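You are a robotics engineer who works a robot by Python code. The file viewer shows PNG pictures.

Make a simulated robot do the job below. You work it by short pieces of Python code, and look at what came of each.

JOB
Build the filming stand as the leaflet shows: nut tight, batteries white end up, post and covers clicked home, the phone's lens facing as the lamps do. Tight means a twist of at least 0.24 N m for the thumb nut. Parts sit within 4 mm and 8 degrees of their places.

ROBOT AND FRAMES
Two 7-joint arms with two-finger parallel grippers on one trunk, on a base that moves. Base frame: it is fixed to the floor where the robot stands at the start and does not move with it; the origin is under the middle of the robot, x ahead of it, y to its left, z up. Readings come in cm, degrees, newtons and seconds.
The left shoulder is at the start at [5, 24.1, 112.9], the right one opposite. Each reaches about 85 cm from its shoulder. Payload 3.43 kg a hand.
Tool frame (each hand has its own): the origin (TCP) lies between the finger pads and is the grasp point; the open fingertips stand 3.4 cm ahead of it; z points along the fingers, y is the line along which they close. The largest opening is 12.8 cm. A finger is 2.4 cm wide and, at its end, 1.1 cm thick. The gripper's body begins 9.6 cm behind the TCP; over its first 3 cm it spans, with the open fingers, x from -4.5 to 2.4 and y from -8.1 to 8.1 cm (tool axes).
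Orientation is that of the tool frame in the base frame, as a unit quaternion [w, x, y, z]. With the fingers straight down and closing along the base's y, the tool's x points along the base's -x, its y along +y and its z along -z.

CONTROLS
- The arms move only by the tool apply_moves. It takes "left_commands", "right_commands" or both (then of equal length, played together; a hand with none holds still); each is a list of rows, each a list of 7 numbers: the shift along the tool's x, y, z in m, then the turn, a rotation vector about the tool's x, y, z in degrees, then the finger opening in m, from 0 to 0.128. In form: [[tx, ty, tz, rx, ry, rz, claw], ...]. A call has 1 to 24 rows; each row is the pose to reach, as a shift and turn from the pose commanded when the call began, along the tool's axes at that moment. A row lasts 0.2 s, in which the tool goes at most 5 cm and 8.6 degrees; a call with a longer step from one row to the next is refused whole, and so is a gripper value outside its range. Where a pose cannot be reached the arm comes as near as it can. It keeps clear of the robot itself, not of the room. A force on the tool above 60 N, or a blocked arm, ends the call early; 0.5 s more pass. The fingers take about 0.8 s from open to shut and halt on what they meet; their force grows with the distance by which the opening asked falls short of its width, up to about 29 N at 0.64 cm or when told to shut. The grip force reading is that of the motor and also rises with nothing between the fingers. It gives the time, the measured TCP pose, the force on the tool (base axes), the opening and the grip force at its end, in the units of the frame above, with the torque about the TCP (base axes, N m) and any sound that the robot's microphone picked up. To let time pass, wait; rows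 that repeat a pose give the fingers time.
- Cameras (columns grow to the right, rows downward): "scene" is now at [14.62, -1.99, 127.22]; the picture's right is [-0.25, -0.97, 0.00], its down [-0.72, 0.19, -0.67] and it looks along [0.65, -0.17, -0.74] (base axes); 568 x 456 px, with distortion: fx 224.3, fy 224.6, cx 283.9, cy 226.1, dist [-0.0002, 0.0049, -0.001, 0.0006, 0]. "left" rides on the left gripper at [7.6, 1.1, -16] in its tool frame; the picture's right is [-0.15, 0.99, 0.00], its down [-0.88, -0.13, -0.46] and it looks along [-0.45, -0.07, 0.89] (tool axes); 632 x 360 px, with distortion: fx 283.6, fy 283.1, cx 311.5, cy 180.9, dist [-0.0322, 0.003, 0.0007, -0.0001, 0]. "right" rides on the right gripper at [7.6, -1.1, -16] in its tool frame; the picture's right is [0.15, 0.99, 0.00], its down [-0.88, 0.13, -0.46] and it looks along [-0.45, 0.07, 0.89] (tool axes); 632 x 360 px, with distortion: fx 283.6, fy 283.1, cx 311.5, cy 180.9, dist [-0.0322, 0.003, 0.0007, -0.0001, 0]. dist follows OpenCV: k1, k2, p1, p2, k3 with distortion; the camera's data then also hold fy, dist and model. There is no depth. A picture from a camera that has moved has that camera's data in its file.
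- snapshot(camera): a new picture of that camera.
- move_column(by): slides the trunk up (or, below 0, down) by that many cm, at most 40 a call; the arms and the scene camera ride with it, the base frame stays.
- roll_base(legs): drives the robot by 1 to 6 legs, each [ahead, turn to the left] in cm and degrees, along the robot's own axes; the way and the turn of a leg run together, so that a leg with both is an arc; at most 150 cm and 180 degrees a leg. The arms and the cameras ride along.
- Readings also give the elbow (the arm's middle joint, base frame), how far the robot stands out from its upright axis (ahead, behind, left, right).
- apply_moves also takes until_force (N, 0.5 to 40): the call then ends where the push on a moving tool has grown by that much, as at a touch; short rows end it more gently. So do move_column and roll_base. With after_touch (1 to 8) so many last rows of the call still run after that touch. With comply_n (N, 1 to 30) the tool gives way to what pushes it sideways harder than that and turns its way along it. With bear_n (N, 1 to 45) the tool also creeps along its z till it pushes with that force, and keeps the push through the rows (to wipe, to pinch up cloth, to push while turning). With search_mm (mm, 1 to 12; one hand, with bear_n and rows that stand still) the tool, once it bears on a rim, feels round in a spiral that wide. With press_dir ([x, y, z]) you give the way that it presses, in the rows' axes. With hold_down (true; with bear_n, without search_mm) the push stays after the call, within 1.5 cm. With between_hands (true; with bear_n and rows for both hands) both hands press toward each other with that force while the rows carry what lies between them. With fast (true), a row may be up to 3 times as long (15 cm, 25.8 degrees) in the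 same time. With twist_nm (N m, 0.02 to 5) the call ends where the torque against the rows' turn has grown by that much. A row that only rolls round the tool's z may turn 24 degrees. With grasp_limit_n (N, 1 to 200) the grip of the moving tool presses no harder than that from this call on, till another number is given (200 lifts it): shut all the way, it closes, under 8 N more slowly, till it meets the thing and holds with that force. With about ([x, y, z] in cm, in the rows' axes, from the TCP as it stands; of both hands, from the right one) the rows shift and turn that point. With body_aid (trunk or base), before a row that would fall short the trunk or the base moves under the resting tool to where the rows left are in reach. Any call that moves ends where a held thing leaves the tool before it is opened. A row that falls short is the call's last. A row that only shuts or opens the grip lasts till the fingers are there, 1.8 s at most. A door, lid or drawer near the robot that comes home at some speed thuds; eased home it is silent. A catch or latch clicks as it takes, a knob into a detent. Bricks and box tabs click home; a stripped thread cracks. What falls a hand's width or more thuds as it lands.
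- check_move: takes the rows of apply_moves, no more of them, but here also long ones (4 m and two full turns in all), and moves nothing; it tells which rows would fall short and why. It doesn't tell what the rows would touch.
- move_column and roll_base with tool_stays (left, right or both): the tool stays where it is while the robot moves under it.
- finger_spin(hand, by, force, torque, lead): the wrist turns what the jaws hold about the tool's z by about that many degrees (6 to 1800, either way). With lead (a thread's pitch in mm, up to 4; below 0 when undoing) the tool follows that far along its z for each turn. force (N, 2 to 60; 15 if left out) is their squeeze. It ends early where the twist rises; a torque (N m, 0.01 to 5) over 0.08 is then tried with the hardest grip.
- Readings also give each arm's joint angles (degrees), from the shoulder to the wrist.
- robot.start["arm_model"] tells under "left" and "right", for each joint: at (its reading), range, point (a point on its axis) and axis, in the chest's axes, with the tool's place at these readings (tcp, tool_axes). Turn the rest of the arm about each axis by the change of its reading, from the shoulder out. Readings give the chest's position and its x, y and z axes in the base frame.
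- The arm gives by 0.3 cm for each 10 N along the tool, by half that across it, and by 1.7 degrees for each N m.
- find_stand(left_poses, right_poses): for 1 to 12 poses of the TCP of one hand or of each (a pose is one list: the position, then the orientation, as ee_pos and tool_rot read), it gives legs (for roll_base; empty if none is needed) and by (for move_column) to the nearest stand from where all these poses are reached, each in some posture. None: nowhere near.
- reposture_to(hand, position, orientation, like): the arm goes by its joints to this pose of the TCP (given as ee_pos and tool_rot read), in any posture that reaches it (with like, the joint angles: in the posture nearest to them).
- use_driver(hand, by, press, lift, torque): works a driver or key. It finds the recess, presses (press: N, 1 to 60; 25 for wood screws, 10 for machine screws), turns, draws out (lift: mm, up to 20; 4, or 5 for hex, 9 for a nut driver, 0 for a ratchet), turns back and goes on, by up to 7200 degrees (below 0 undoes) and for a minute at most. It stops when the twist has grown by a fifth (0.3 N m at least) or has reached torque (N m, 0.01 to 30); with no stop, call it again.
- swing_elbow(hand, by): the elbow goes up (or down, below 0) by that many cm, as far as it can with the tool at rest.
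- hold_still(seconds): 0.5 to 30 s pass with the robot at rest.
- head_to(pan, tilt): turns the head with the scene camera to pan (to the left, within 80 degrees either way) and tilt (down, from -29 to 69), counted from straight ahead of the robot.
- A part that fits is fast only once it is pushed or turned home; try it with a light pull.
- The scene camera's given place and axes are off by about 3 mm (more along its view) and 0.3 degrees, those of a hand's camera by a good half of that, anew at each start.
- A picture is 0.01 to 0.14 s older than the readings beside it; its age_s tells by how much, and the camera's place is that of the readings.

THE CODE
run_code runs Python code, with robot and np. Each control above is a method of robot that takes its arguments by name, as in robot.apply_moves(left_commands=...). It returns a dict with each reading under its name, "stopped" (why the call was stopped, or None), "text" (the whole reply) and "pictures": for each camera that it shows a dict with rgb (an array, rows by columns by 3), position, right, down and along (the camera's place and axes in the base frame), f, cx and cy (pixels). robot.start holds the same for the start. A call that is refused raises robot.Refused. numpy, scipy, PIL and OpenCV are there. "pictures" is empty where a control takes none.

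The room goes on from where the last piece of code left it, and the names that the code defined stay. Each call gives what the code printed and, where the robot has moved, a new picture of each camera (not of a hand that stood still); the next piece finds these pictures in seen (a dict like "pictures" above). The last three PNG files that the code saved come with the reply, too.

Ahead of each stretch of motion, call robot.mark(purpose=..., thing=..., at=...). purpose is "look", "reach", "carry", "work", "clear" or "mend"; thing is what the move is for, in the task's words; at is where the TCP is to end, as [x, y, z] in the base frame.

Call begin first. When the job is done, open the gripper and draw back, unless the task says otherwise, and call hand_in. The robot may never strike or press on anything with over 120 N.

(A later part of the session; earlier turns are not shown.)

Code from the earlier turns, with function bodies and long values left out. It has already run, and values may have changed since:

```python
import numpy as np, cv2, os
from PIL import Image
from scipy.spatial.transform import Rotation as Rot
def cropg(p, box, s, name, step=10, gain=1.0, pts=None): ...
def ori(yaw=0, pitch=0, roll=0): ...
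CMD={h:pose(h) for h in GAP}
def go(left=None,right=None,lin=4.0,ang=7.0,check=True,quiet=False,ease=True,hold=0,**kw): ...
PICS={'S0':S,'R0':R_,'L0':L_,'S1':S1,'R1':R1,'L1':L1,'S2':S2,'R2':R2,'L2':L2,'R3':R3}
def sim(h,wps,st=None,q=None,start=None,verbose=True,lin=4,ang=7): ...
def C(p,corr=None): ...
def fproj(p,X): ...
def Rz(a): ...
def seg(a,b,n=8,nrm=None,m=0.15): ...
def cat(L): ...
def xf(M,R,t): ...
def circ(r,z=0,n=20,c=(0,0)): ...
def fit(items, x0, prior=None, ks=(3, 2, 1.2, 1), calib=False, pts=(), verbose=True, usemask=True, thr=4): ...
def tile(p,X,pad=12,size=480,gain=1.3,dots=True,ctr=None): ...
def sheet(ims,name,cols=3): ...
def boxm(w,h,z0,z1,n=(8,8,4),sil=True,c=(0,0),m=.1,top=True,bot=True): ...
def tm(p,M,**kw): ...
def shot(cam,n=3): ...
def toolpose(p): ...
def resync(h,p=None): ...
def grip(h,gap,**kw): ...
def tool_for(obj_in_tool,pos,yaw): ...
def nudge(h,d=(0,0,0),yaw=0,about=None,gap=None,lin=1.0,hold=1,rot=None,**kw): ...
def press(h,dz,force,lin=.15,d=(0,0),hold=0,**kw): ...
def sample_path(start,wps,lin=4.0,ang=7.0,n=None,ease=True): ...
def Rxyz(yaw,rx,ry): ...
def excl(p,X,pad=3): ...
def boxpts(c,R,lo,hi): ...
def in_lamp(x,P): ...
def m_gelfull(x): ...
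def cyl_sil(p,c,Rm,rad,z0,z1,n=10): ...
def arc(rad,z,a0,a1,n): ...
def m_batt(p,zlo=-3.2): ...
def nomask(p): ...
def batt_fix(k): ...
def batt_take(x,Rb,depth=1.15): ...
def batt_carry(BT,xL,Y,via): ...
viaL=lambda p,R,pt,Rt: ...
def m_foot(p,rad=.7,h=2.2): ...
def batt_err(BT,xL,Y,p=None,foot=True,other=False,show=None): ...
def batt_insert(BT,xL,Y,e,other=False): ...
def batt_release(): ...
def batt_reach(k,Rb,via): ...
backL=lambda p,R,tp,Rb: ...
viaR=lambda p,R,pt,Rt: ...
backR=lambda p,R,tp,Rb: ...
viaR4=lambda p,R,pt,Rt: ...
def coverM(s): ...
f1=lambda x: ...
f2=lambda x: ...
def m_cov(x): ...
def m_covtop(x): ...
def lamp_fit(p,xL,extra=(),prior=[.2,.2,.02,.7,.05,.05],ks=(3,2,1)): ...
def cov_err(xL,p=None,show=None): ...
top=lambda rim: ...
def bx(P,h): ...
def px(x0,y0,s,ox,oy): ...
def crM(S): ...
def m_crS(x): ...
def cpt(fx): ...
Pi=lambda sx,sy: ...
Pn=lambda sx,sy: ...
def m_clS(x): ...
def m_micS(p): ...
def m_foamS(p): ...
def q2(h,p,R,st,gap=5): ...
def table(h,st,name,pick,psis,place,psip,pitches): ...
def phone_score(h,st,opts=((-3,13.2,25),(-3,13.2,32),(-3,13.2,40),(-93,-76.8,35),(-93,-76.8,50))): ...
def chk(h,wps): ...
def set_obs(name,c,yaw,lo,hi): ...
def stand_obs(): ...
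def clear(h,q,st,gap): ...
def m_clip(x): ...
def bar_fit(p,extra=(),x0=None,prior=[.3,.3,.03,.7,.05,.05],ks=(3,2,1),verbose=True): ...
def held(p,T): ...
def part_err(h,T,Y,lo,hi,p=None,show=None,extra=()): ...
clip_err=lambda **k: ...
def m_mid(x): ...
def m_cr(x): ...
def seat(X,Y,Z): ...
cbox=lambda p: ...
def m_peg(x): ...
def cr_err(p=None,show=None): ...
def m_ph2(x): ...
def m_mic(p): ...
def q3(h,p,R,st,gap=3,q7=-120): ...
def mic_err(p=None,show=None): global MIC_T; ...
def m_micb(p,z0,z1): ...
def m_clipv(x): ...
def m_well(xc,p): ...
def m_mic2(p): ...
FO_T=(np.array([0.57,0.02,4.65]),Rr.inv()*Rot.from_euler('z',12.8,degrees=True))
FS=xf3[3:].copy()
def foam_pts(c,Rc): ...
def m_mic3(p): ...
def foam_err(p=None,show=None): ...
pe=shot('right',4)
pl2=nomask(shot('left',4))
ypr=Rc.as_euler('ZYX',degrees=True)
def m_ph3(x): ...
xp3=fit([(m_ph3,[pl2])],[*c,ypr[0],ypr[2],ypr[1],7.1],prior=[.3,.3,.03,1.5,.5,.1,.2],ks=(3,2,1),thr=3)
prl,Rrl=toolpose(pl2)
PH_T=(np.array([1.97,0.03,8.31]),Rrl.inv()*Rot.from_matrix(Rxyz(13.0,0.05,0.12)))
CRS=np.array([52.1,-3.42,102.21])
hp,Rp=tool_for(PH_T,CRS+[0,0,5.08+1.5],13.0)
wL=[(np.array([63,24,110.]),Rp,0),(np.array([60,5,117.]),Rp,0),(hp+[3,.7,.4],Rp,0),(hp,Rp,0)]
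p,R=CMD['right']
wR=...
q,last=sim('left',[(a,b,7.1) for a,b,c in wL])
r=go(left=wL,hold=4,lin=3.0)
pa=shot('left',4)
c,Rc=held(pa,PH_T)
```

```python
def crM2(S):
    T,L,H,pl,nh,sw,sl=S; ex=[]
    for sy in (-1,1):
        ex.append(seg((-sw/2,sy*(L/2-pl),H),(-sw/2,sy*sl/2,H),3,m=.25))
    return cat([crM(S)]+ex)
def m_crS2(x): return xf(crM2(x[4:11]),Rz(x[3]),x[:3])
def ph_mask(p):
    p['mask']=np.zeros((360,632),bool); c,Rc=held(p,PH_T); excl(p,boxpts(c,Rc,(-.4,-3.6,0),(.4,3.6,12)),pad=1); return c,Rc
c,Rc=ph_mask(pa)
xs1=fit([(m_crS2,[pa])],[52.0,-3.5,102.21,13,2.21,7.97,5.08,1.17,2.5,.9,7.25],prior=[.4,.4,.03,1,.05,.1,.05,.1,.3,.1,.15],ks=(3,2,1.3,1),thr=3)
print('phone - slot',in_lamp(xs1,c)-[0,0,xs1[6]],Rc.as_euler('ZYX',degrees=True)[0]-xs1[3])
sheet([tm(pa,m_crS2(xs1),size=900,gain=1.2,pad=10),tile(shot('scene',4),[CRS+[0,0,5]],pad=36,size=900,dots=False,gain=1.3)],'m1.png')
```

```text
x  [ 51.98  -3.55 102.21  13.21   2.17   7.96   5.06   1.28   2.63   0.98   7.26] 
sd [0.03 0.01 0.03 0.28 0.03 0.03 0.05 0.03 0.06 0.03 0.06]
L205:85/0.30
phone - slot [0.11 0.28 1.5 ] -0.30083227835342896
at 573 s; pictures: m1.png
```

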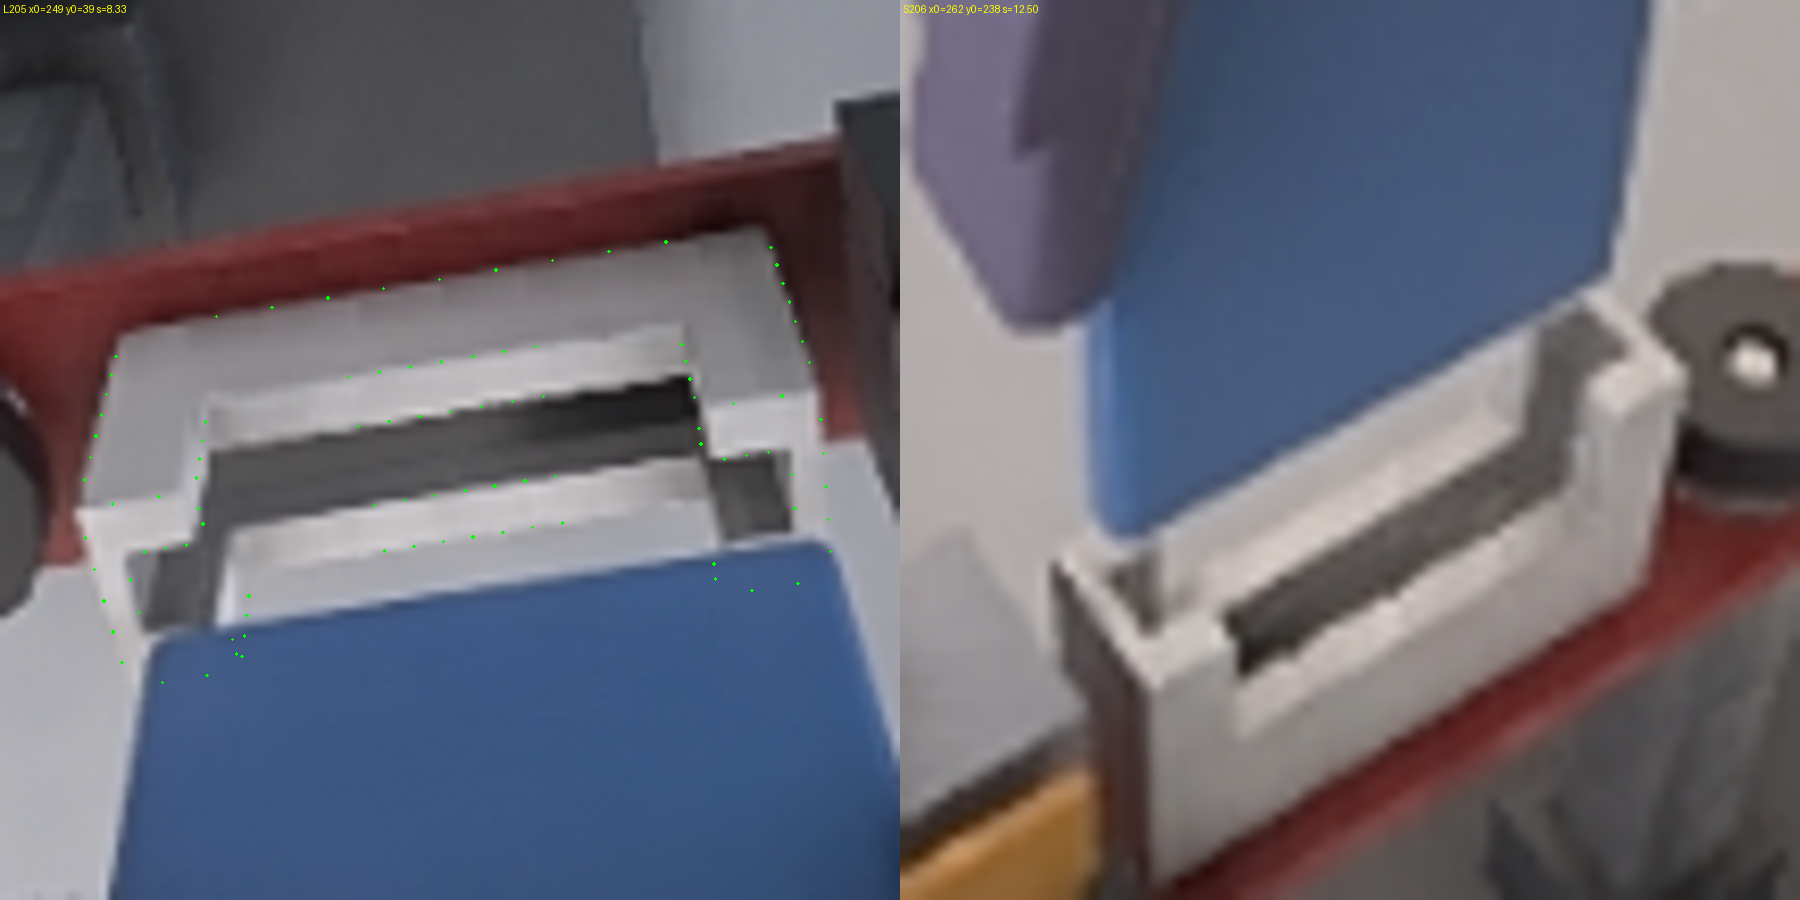

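```python
SCR2=xs1[4:].copy(); CRM2=crM2(SCR2)
def m_cr2(x): return xf(CRM2,Rxyz(*x[3:6]),x[:3])
def ph_err(p=None,show=None):
    p=p or shot('left',4); CMD['left']=toolpose(p); c,Rc=ph_mask(p)
    x=fit([(m_cr2,[p])],[*xs1[:4],0,0],prior=[.4,.4,.03,.5,.05,.05],ks=(3,2,1.3,1),thr=3)
    e=in_lamp(x,c)-[0,0,SCR2[2]]; print(p['name'],'phone - slot',e,'ypr',Rc.as_euler('ZYX',degrees=True)-[x[3],0,0])
    if show: sheet([tm(p,m_cr2(x),size=800,gain=1.2,pad=10),tile(shot('scene',4),[CRS+[0,0,5]],pad=36,size=800,dots=False,gain=1.3)],show)
    return e,x
resync('left',pa)
r=nudge('left',Rz(13)@np.array([-0.08,-0.22,-1.15]),lin=.3,hold=3,quiet=True)
e,xs=ph_err(show='m1.png')
```

```text
x  [ 52.13  -3.62 102.21  13.21  -0.    -0.  ] 
sd [0.02 0.01 0.03 0.25 0.05 0.05]
L207:72/0.36
L207 phone - slot [-0.01  0.06  0.33] ypr [-0.27  0.08  0.06]
at 575 s; pictures: scene, left, m1.png
```

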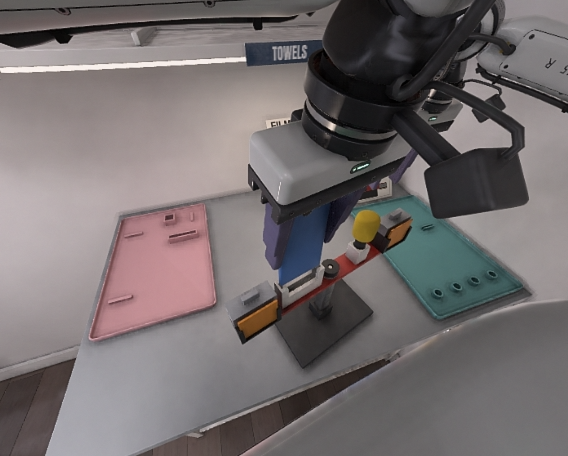

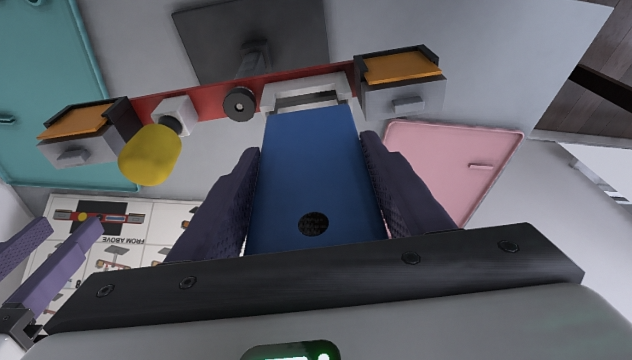

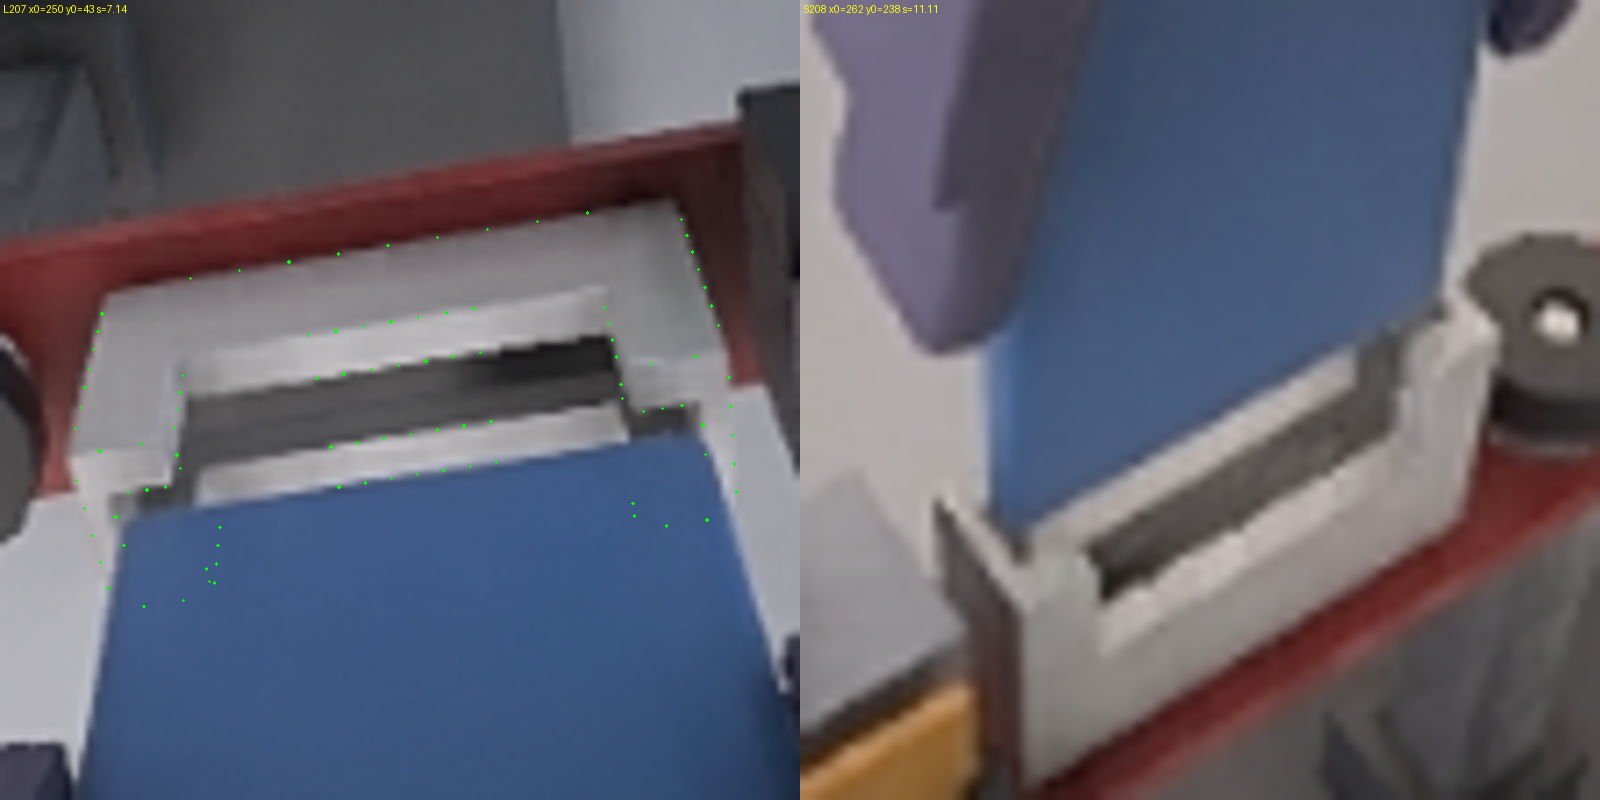

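```python
robot.mark(purpose='work',thing='slide the phone into the cradle',at=[52.0,-3.6,112.4])
p,R=CMD['left']; d=Rz(13)@np.array([-0.02,-0.05,0])
r=go(left=[(p+d+[0,0,-.15],R,0),(p+d+[0,0,-4.3],R,0)],lin=.2,hold=1,check=False,ease=False,until_force=4); print(r.get('heard'))
e,xs=ph_err(show='m1.png')
```

```text
t 576.1 stopped=stopped in row 5 (left hand): the force on the tool changed by as much as was asked; the commanded pose now lies on the row's line, as far along as the tool got
 left p=[51.91, -3.74, 115.65] ypr=[12.6 13.9  0.1] F=[0.0, 0.0, -1.5] M=[0.06, -0.01, 0.0] gap=7.12 gf=28.7 elbow=[49.54, 24.87, 136.74] q=[120.2, -14.2, -81.1, 87.5, -73.8, 97.1, -69.0]
  [left joints allow a turn about the tool's z of]: [100.0, -70.0]
  [stops so far]: 1
  [stopped in row 5 (left hand)]: the force on the tool changed by as much as was asked; the commanded pose now lies on the row's line, as far along as the tool got
None
x  [ 52.05  -3.53 102.21  13.1   -0.    -0.01] 
sd [0.02 0.01 0.03 0.3  0.05 0.05]
L209:64/0.31
L209 phone - slot [ 0.   -0.08 -0.27] ypr [-0.17  0.11  0.07]
at 576 s; pictures: scene, left, m1.png
```

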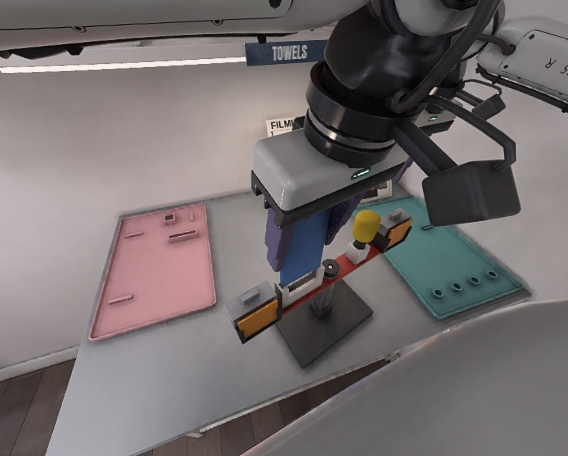

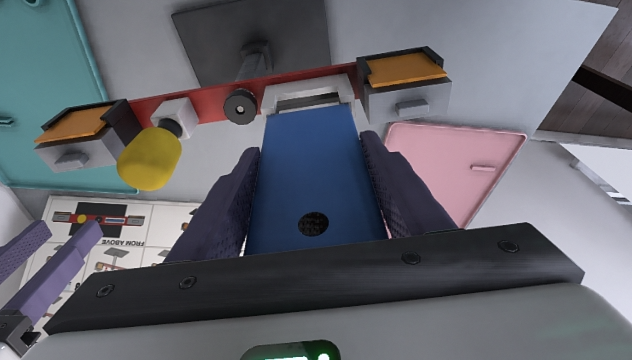

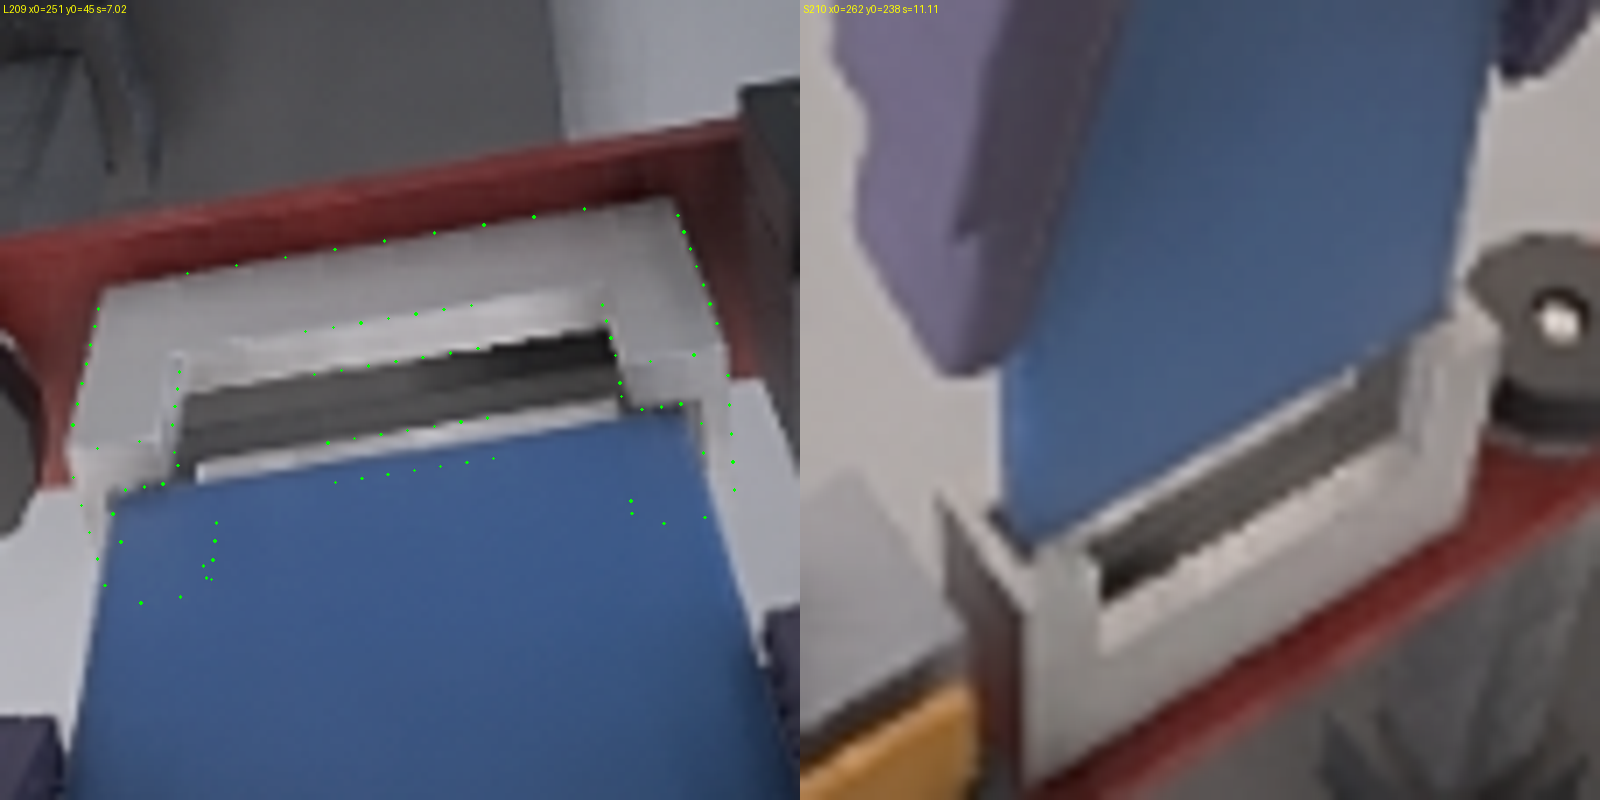

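```python
r=nudge('left',Rz(13)@np.array([0.0,0.08,0.02]),lin=.1,hold=2)
e,xs=ph_err(show='m1.png')
```

```text
t 576.7 stopped=None
 left p=[51.71, -3.67, 115.84] ypr=[12.8 14.   0. ] F=[-0.2, 0.4, -1.5] M=[0.02, -0.02, 0.0] gap=7.12 gf=28.9 elbow=[49.54, 24.94, 136.86] q=[120.3, -14.1, -81.0, 87.7, -73.8, 97.1, -68.8]
  [left_mean force]: [0.15, -0.34, -1.31]
  [right_mean force]: [-0.37, -0.16, 0.07]
  [left joints allow a turn about the tool's z of]: [100.0, -70.0]
  [stops so far]: 1
x  [ 51.99  -3.64 102.21  12.88  -0.    -0.01] 
sd [0.02 0.01 0.03 0.32 0.05 0.05]
L211:61/0.35
L211 phone - slot [-0.06 -0.05 -0.2 ] ypr [0.12 0.16 0.05]
at 577 s; pictures: scene, m1.png
```

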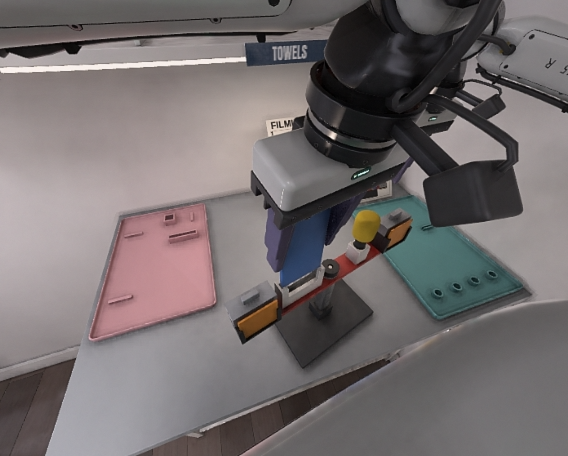

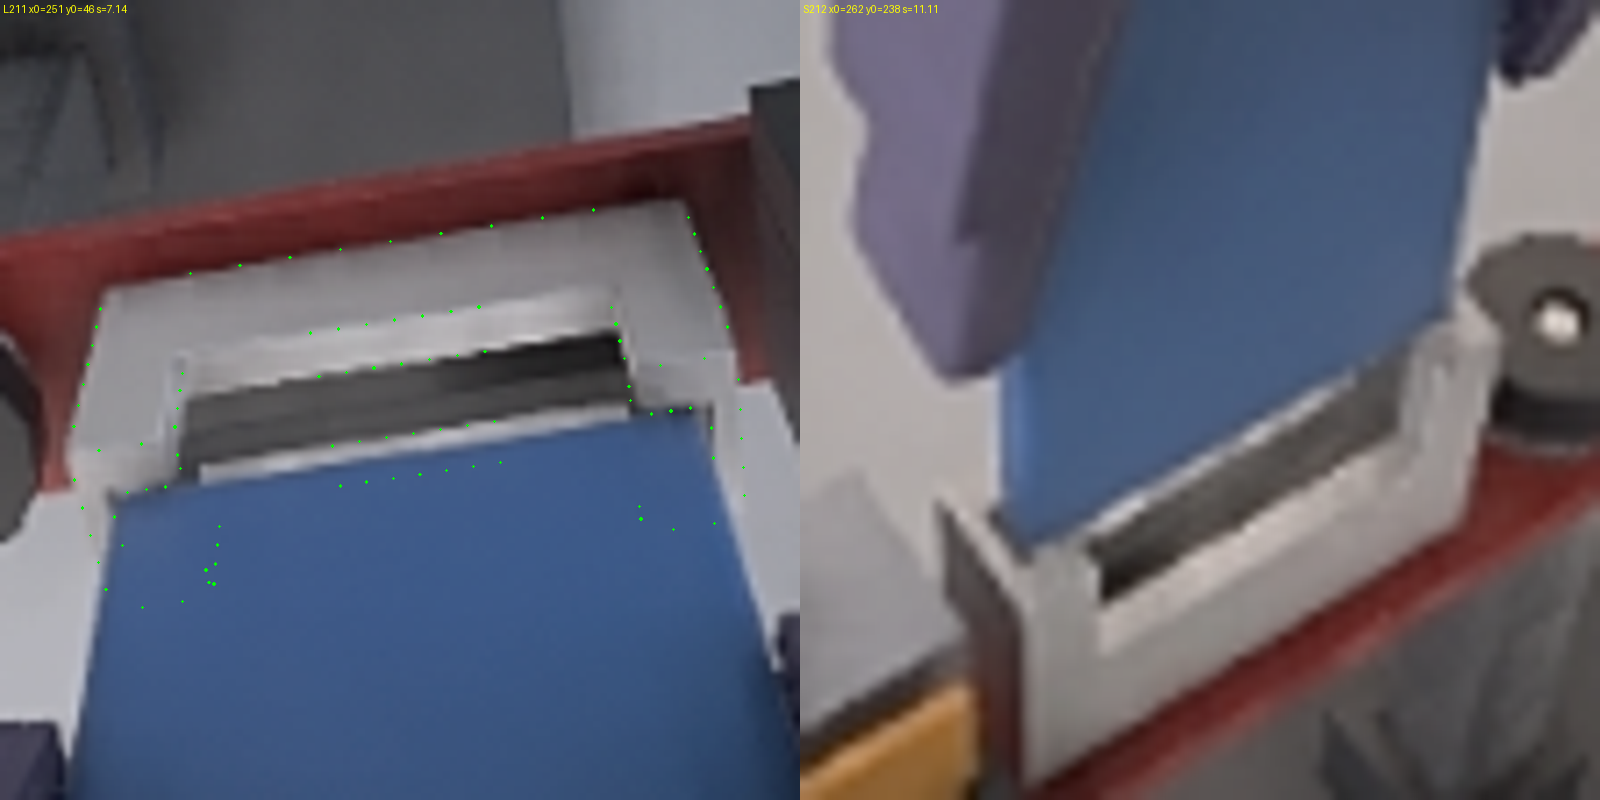

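```python
p,R=CMD['left']; d=Rz(13)@np.array([0.03,0.07,0])
r=go(left=[(p+d+[0,0,-.05],R,0),(p+d+[0,0,-3.8],R,0)],lin=.2,hold=1,check=False,ease=False,until_force=5); print(r.get('heard'))
e,xs=ph_err(show='m1.png')
```

```text
t 581.3 stopped=stopped in row 21 (left hand): the force on the tool changed by as much as was asked; the commanded pose now lies on the row's line, as far along as the tool got
 left p=[51.91, -3.58, 112.43] ypr=[12.7 14.   0.1] F=[1.0, -0.1, 0.2] M=[0.01, -0.01, -0.01] gap=7.12 gf=28.9 elbow=[50.2, 25.22, 135.37] q=[117.4, -14.0, -84.1, 91.1, -76.3, 94.0, -66.6]
  [left joints allow a turn about the tool's z of]: [100.0, -100.0]
  [stops so far]: 1
  [stopped in row 21 (left hand)]: the force on the tool changed by as much as was asked; the commanded pose now lies on the row's line, as far along as the tool got
None
x  [ 51.94  -3.65 102.3   12.89  -0.     0.  ] 
sd [0.02 0.01 0.04 0.31 0.05 0.05]
L213:33/0.19
L213 phone - slot [ 0.01  0.04 -3.55] ypr [ 0.07  0.21 -0.01]
at 581 s; pictures: scene, left, m1.png
```

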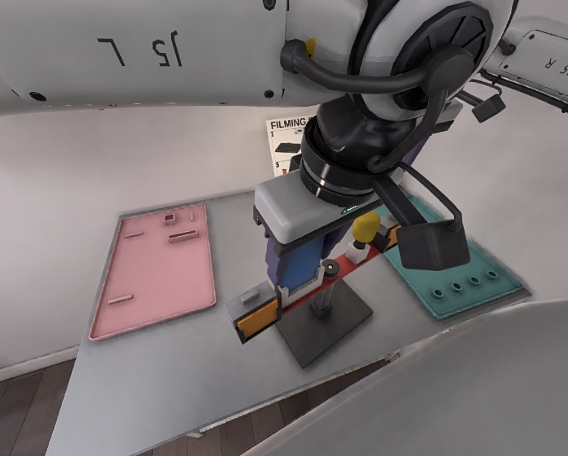

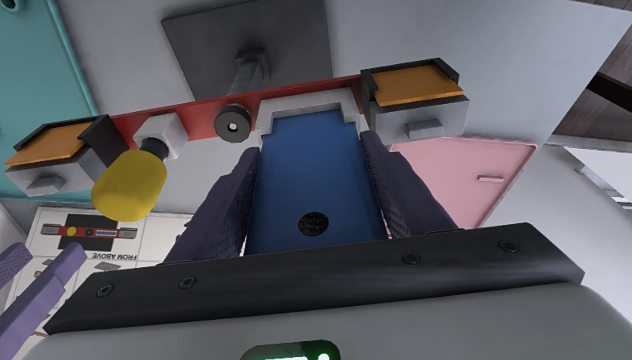

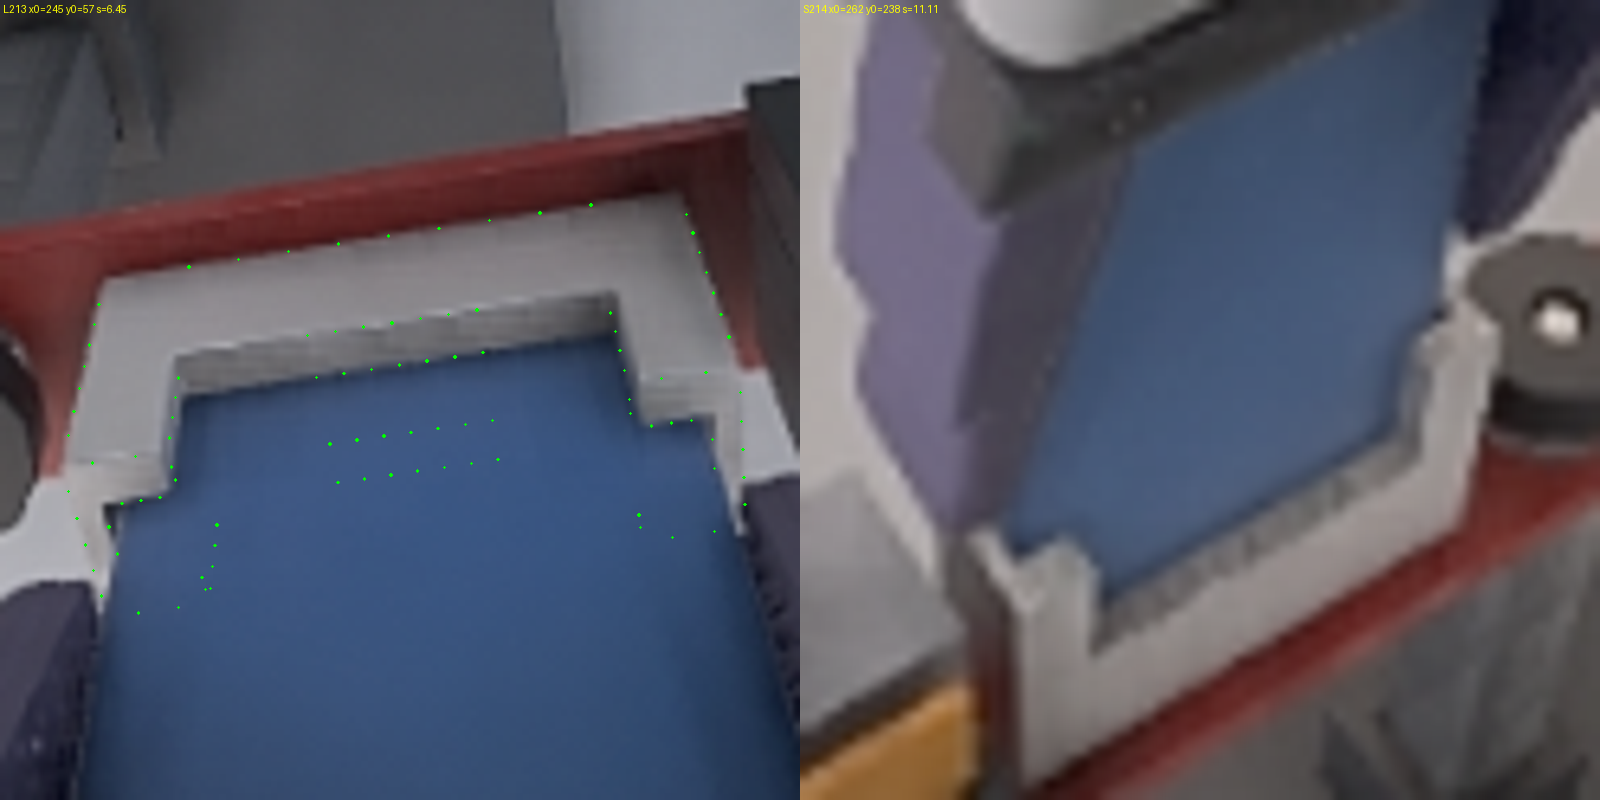

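```python
set_obs('phoneS',np.r_[xs[:2],103.8],13,[-.4,-3.6,0],[.4,3.6,14.6])
p,R=CMD['left']; ex=Rz(13)@np.array([1.,0,0])
wL=[(p+ex*2.5+[0,0,2.2],R,8.2),(p+ex*7.5+[0,0,3.8],R,8.2),(np.array([62,10,115.]),ori(13,12),8.2),(np.array([62,28,110.]),ori(13,10),8.2)]
sim('left',wL,start=(p,R,8.2)); print(chk('left',wL))
robot.mark(purpose='clear',thing='blue phone',at=[62,28,110])
r=grip('left',8.2)
pz=shot('left',3)
```

```text
left rows 12 err 0.00 margin 10 (j2) q [ 108.   43.  -88.  113.  -83.   95. -102.] elbow [ 44.  54. 129.] 
    {'lampL': (0.9, 'row', 0, 'part', 14), 'bar': (6.2, 'row', 0, 'part', 14), 'clip': (7.9, 'row', 0, 'part', 11), 'cradleS': (3.3, 'row', 0, 'part', 14), 'micS': (6.5, 'row', 0, 'part', 11), 'foamS': (5.7, 'row', 0, 'part', 11), 'phoneS': (-0.1, 'row', 0, 'part', 12), 'head': (2.1, 'row', 0, 'part', 2)}
every row is in reach
t 582.1 stopped=None
 left p=[51.9, -3.58, 112.43] ypr=[12.7 14.   0.1] F=[0.0, -0.3, 0.1] M=[0.0, 0.0, 0.01] gap=8.22 gf=0.1 elbow=[50.2, 25.22, 135.37] q=[117.4, -14.0, -84.1, 91.1, -76.3, 94.0, -66.6]
  [left_mean force]: [-0.02, 0.0, 0.06]
  [right_mean force]: [0.21, 0.07, 0.51]
  [left joints allow a turn about the tool's z of]: [100.0, -100.0]
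  [stops so far]: 1
at 582 s; pictures: scene, left
```

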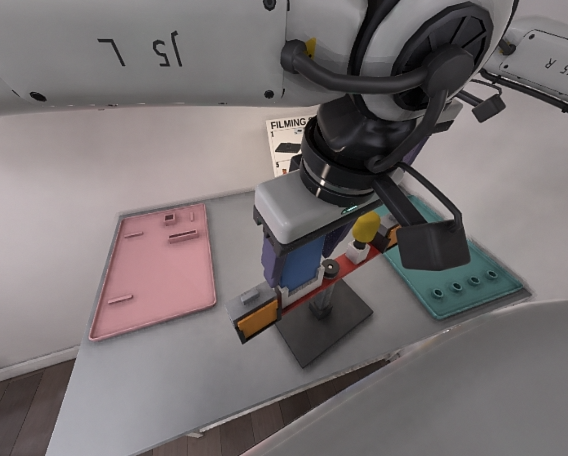

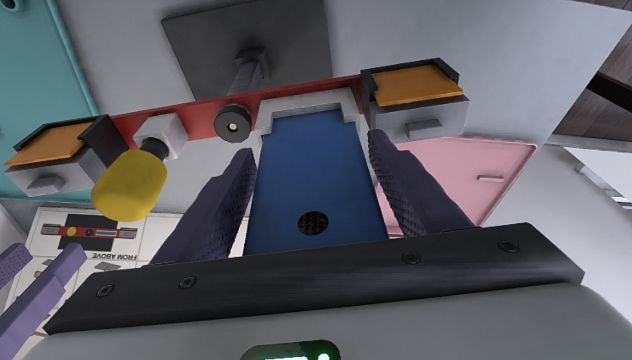

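```python
path=sample_path((*CMD['left'],8.2),wL,3.0,7)
for a,b,g in path[:8]: print((Rz(13).T@(a-p)).round(2),(b*R.inv()).magnitude()*57.3)
dev=max(abs((Rz(13).T@(a-p))[1]) for a,b,g in path if (Rz(13).T@(a-p))[0]<4.5); print(dev); assert dev<0.2
r=go(left=wL,lin=3.0,hold=2)
S=shot('scene',6); Lf_=shot('left',3); Rf_=shot('right',3)
cropg(S,(200,150,440,380),5,'f1.png',step=0,gain=1.3)
```

```text
[1.18 0.   1.25] 0.0
[ 2.78 -0.    2.34] 0.0
[ 5.2  -0.15  3.27] 0.0
[ 7.42 -0.03  3.8 ] 0.0
[8.74 1.16 3.73] 0.38558219036555674
[10.19  3.56  3.52] 0.8177536051733473
[11.57  6.68  3.19] 1.2641333952624898
[12.66  9.91  2.81] 1.7176173729923054
0.00413105255956508
t 586.2 stopped=None
 left p=[61.88, 27.98, 110.1] ypr=[12.9 10.3  0.1] F=[0.0, -0.8, 0.3] M=[0.0, 0.01, -0.02] gap=8.22 gf=0.1 elbow=[44.57, 53.35, 128.83] q=[107.6, 42.6, -88.3, 113.3, -82.7, 95.4, -101.4]
  [left_mean force]: [-0.02, 0.07, -0.04]
  [right_mean force]: [0.12, -0.31, -0.02]
  [left joints allow a turn about the tool's z of]: [70.0, -270.0]
  [stops so far]: 1
at 586 s; pictures: scene, left, f1.png
```

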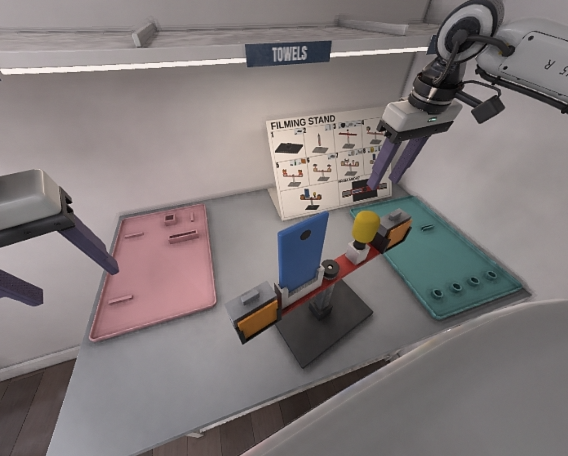

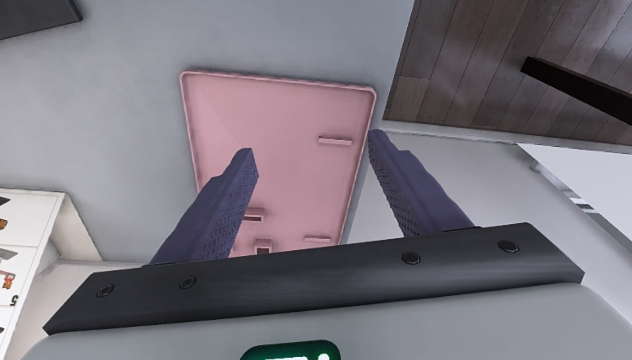

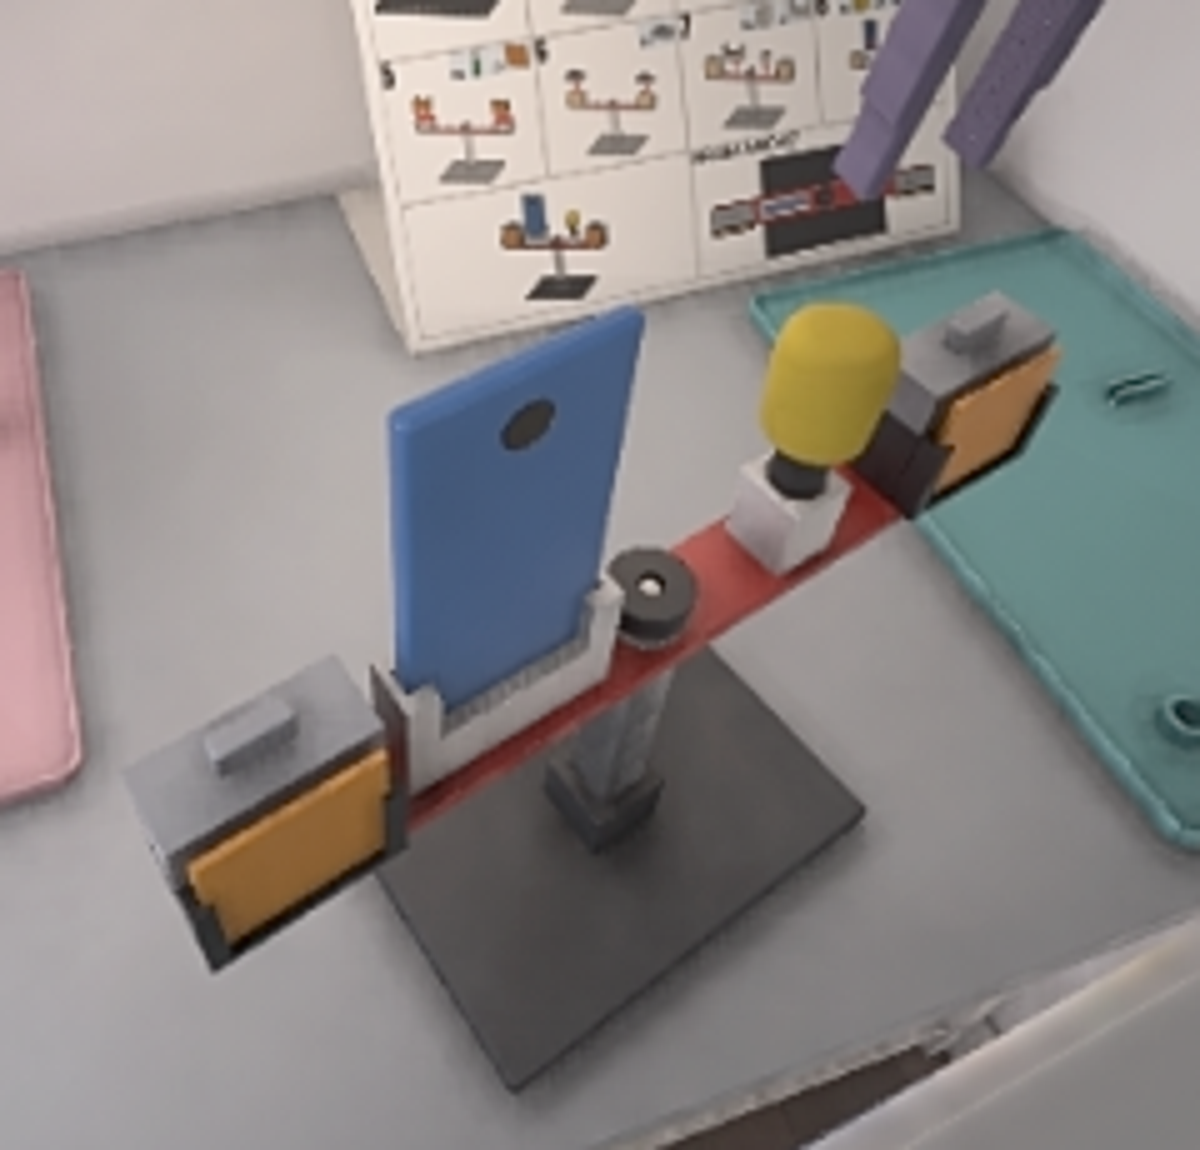

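```python
def flow_pose(pa_,pb_,Xs,win=7):
    # track patches round world points from picture a to b; return pixel shifts
    ua=fproj(C(pa_),Xs).astype(np.float32); ga=cv2.cvtColor(pa_['rgb'],cv2.COLOR_RGB2GRAY); gb=cv2.cvtColor(pb_['rgb'],cv2.COLOR_RGB2GRAY)
    ub,st_,err=cv2.calcOpticalFlowPyrLK(ga,gb,ua.reshape(-1,1,2),None,winSize=(2*win+1,)*2,maxLevel=1)
    return ua,ub.reshape(-1,2)-ua
def show_pair(a,b,name):
    A,B=PICS[a]['rgb'].astype(float),PICS[b]['rgb'].astype(float)
    D=np.clip(128+3*(B-A),0,255).astype(np.uint8)
    return Image.fromarray(np.concatenate([PICS[a]['rgb'][:250],D[:250]],1))
prs=[('R62','R64'),('R71','R72'),('R153','R154'),('L164','L165'),('R125','R127'),('R138','R140')]
print([n for n in PICS if n[1:] in ('62','63','64','65','70','71','72','73','164')])
sheet([show_pair(a,b,'') for a,b in prs],'f2.png',cols=1)
```

```text
['R62', 'S63', 'R64', 'R65', 'R70', 'R71', 'R72', 'R73', 'L164']
at 586 s; pictures: f2.png
```

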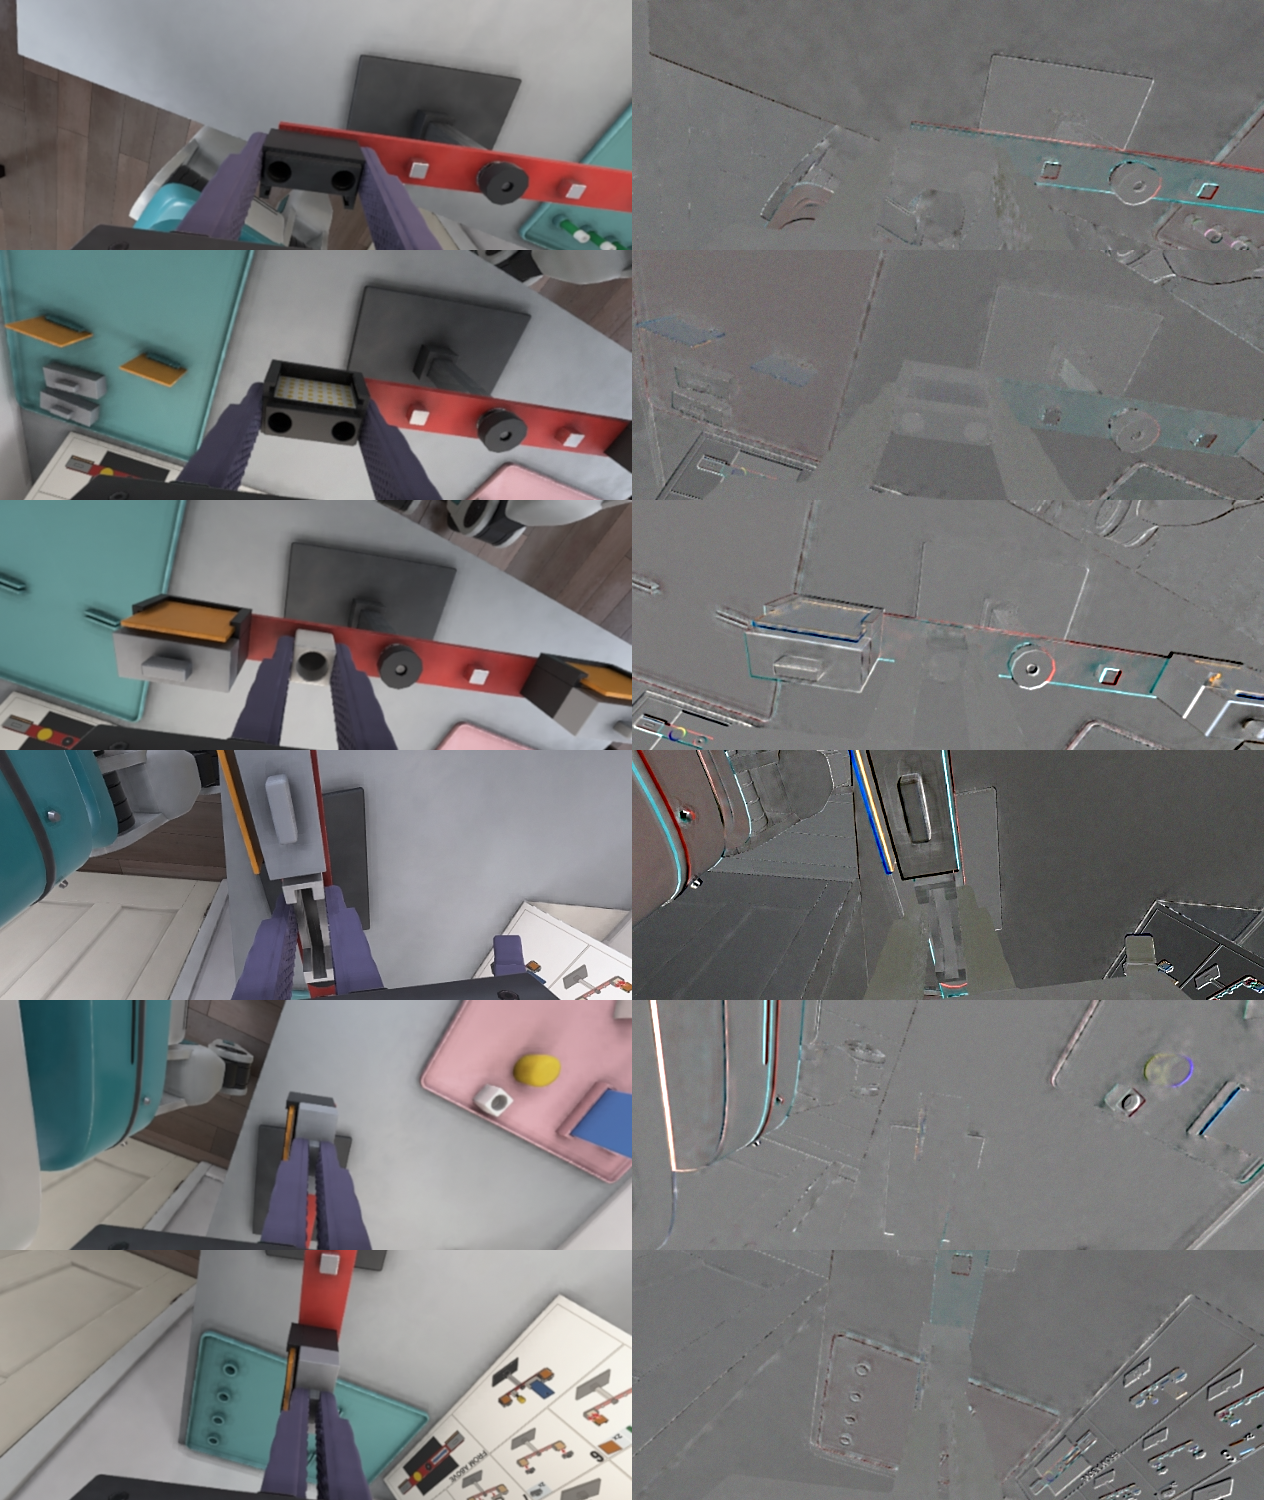

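```python
S['mask']=np.zeros(S['rgb'].shape[:2],bool)
def m_phF(x): # bottom centre, yaw, rx, ry
    c=circ(.81,0,14); c=xf(c,np.array([[0,0,1],[0,1,0],[-1,0,0.]]),[-.4,0,12.7])
    return xf(cat([boxm(.66,7.1,4.0,14.6,(0,10,14),bot=False,m=.12),c]),Rxyz(*x[3:6]),x[:3])
S2_=dict(S); S2_['mask']=np.zeros(S['rgb'].shape[:2],bool); excl(S2_,boxpts([52.05,-3.5,102.2],Rot.from_euler('z',13,degrees=True),(-.5,-3.6,2.7),(.5,3.6,17)),pad=1)
xcF=fit([(m_cr2,[S2_])],[52.05,-3.5,102.21,13,0,0],prior=[.4,.4,.1,1,.2,.2],ks=(2,1.2,1),thr=3)
xpF=fit([(m_phF,[S])],[*xcF[:2],xcF[2]+1.55,13,0,0],prior=[.08,.08,.3,1,3,3],ks=(3,2,1),thr=3)
xkF=fit([(m_clipv,[S])],[55.03,-16.37,102.21,13,0,0],prior=[.4,.4,.05,2,.2,.2],ks=(2,1.2,1),thr=3)
xfF=fit([(m_foamS(S),[S]),],np.r_[xkF[:2],108.24,FS],prior=[.3,.3,.1,.01,.01,.01],ks=(3,2,1),thr=4)
pz.pop('mask',None); xfG=fit([(m_foamS(pz),[pz]),],np.r_[xkF[:2],108.24,FS],prior=[.3,.3,.1,.01,.01,.01],ks=(4,3,2,1),thr=4)
xkG=fit([(m_clipv,[pz])],[55.03,-16.37,102.21,13,0,0],prior=[.4,.4,.05,2,.2,.2],ks=(3,2,1),thr=3)
print('foam - clip',xfF[:3]-xkF[:3],xfG[:3]-xkG[:3])
sheet([tm(S,cat([m_phF(xpF),m_clipv(xkF),m_foamS(S)(xfF)]),size=900,gain=1.3,pad=8),Image.fromarray(PICS['R129']['rgb']).crop((400,0,632,232)).resize((900,900),Image.BICUBIC)],'f3.png')
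```

```text
x  [ 52.    -3.55 102.2   12.43  -0.03   0.01] 
sd [0.05 0.03 0.09 0.39 0.19 0.19]
S216:48/0.36
x  [ 52.03  -3.55 103.74  13.57   0.14   0.26] 
sd [0.08 0.05 0.14 0.46 0.45 0.52]
S216:52/0.24
x  [ 55.05 -16.45 102.18  13.79  -0.03  -0.05] 
sd [0.05 0.05 0.06 1.33 0.2  0.21]
S216:31/0.46
x  [ 55.17 -16.43 108.25   4.25   1.91   0.58] 
sd [0.07 0.07 0.08 0.01 0.01 0.01]
S216:29/0.21
x  [ 55.1  -16.48 108.41   4.25   1.91   0.58] 
sd [0.07 0.05 0.07 0.01 0.01 0.01]
L215:29/0.48
x  [ 55.32 -16.78 101.83  13.26  -0.06   0.03] 
sd [0.06 0.05 0.11 0.88 0.21 0.2 ]
L215:29/0.45
foam - clip [0.12 0.01 6.07] [-0.21  0.29  6.58]
at 586 s; pictures: f3.png
```

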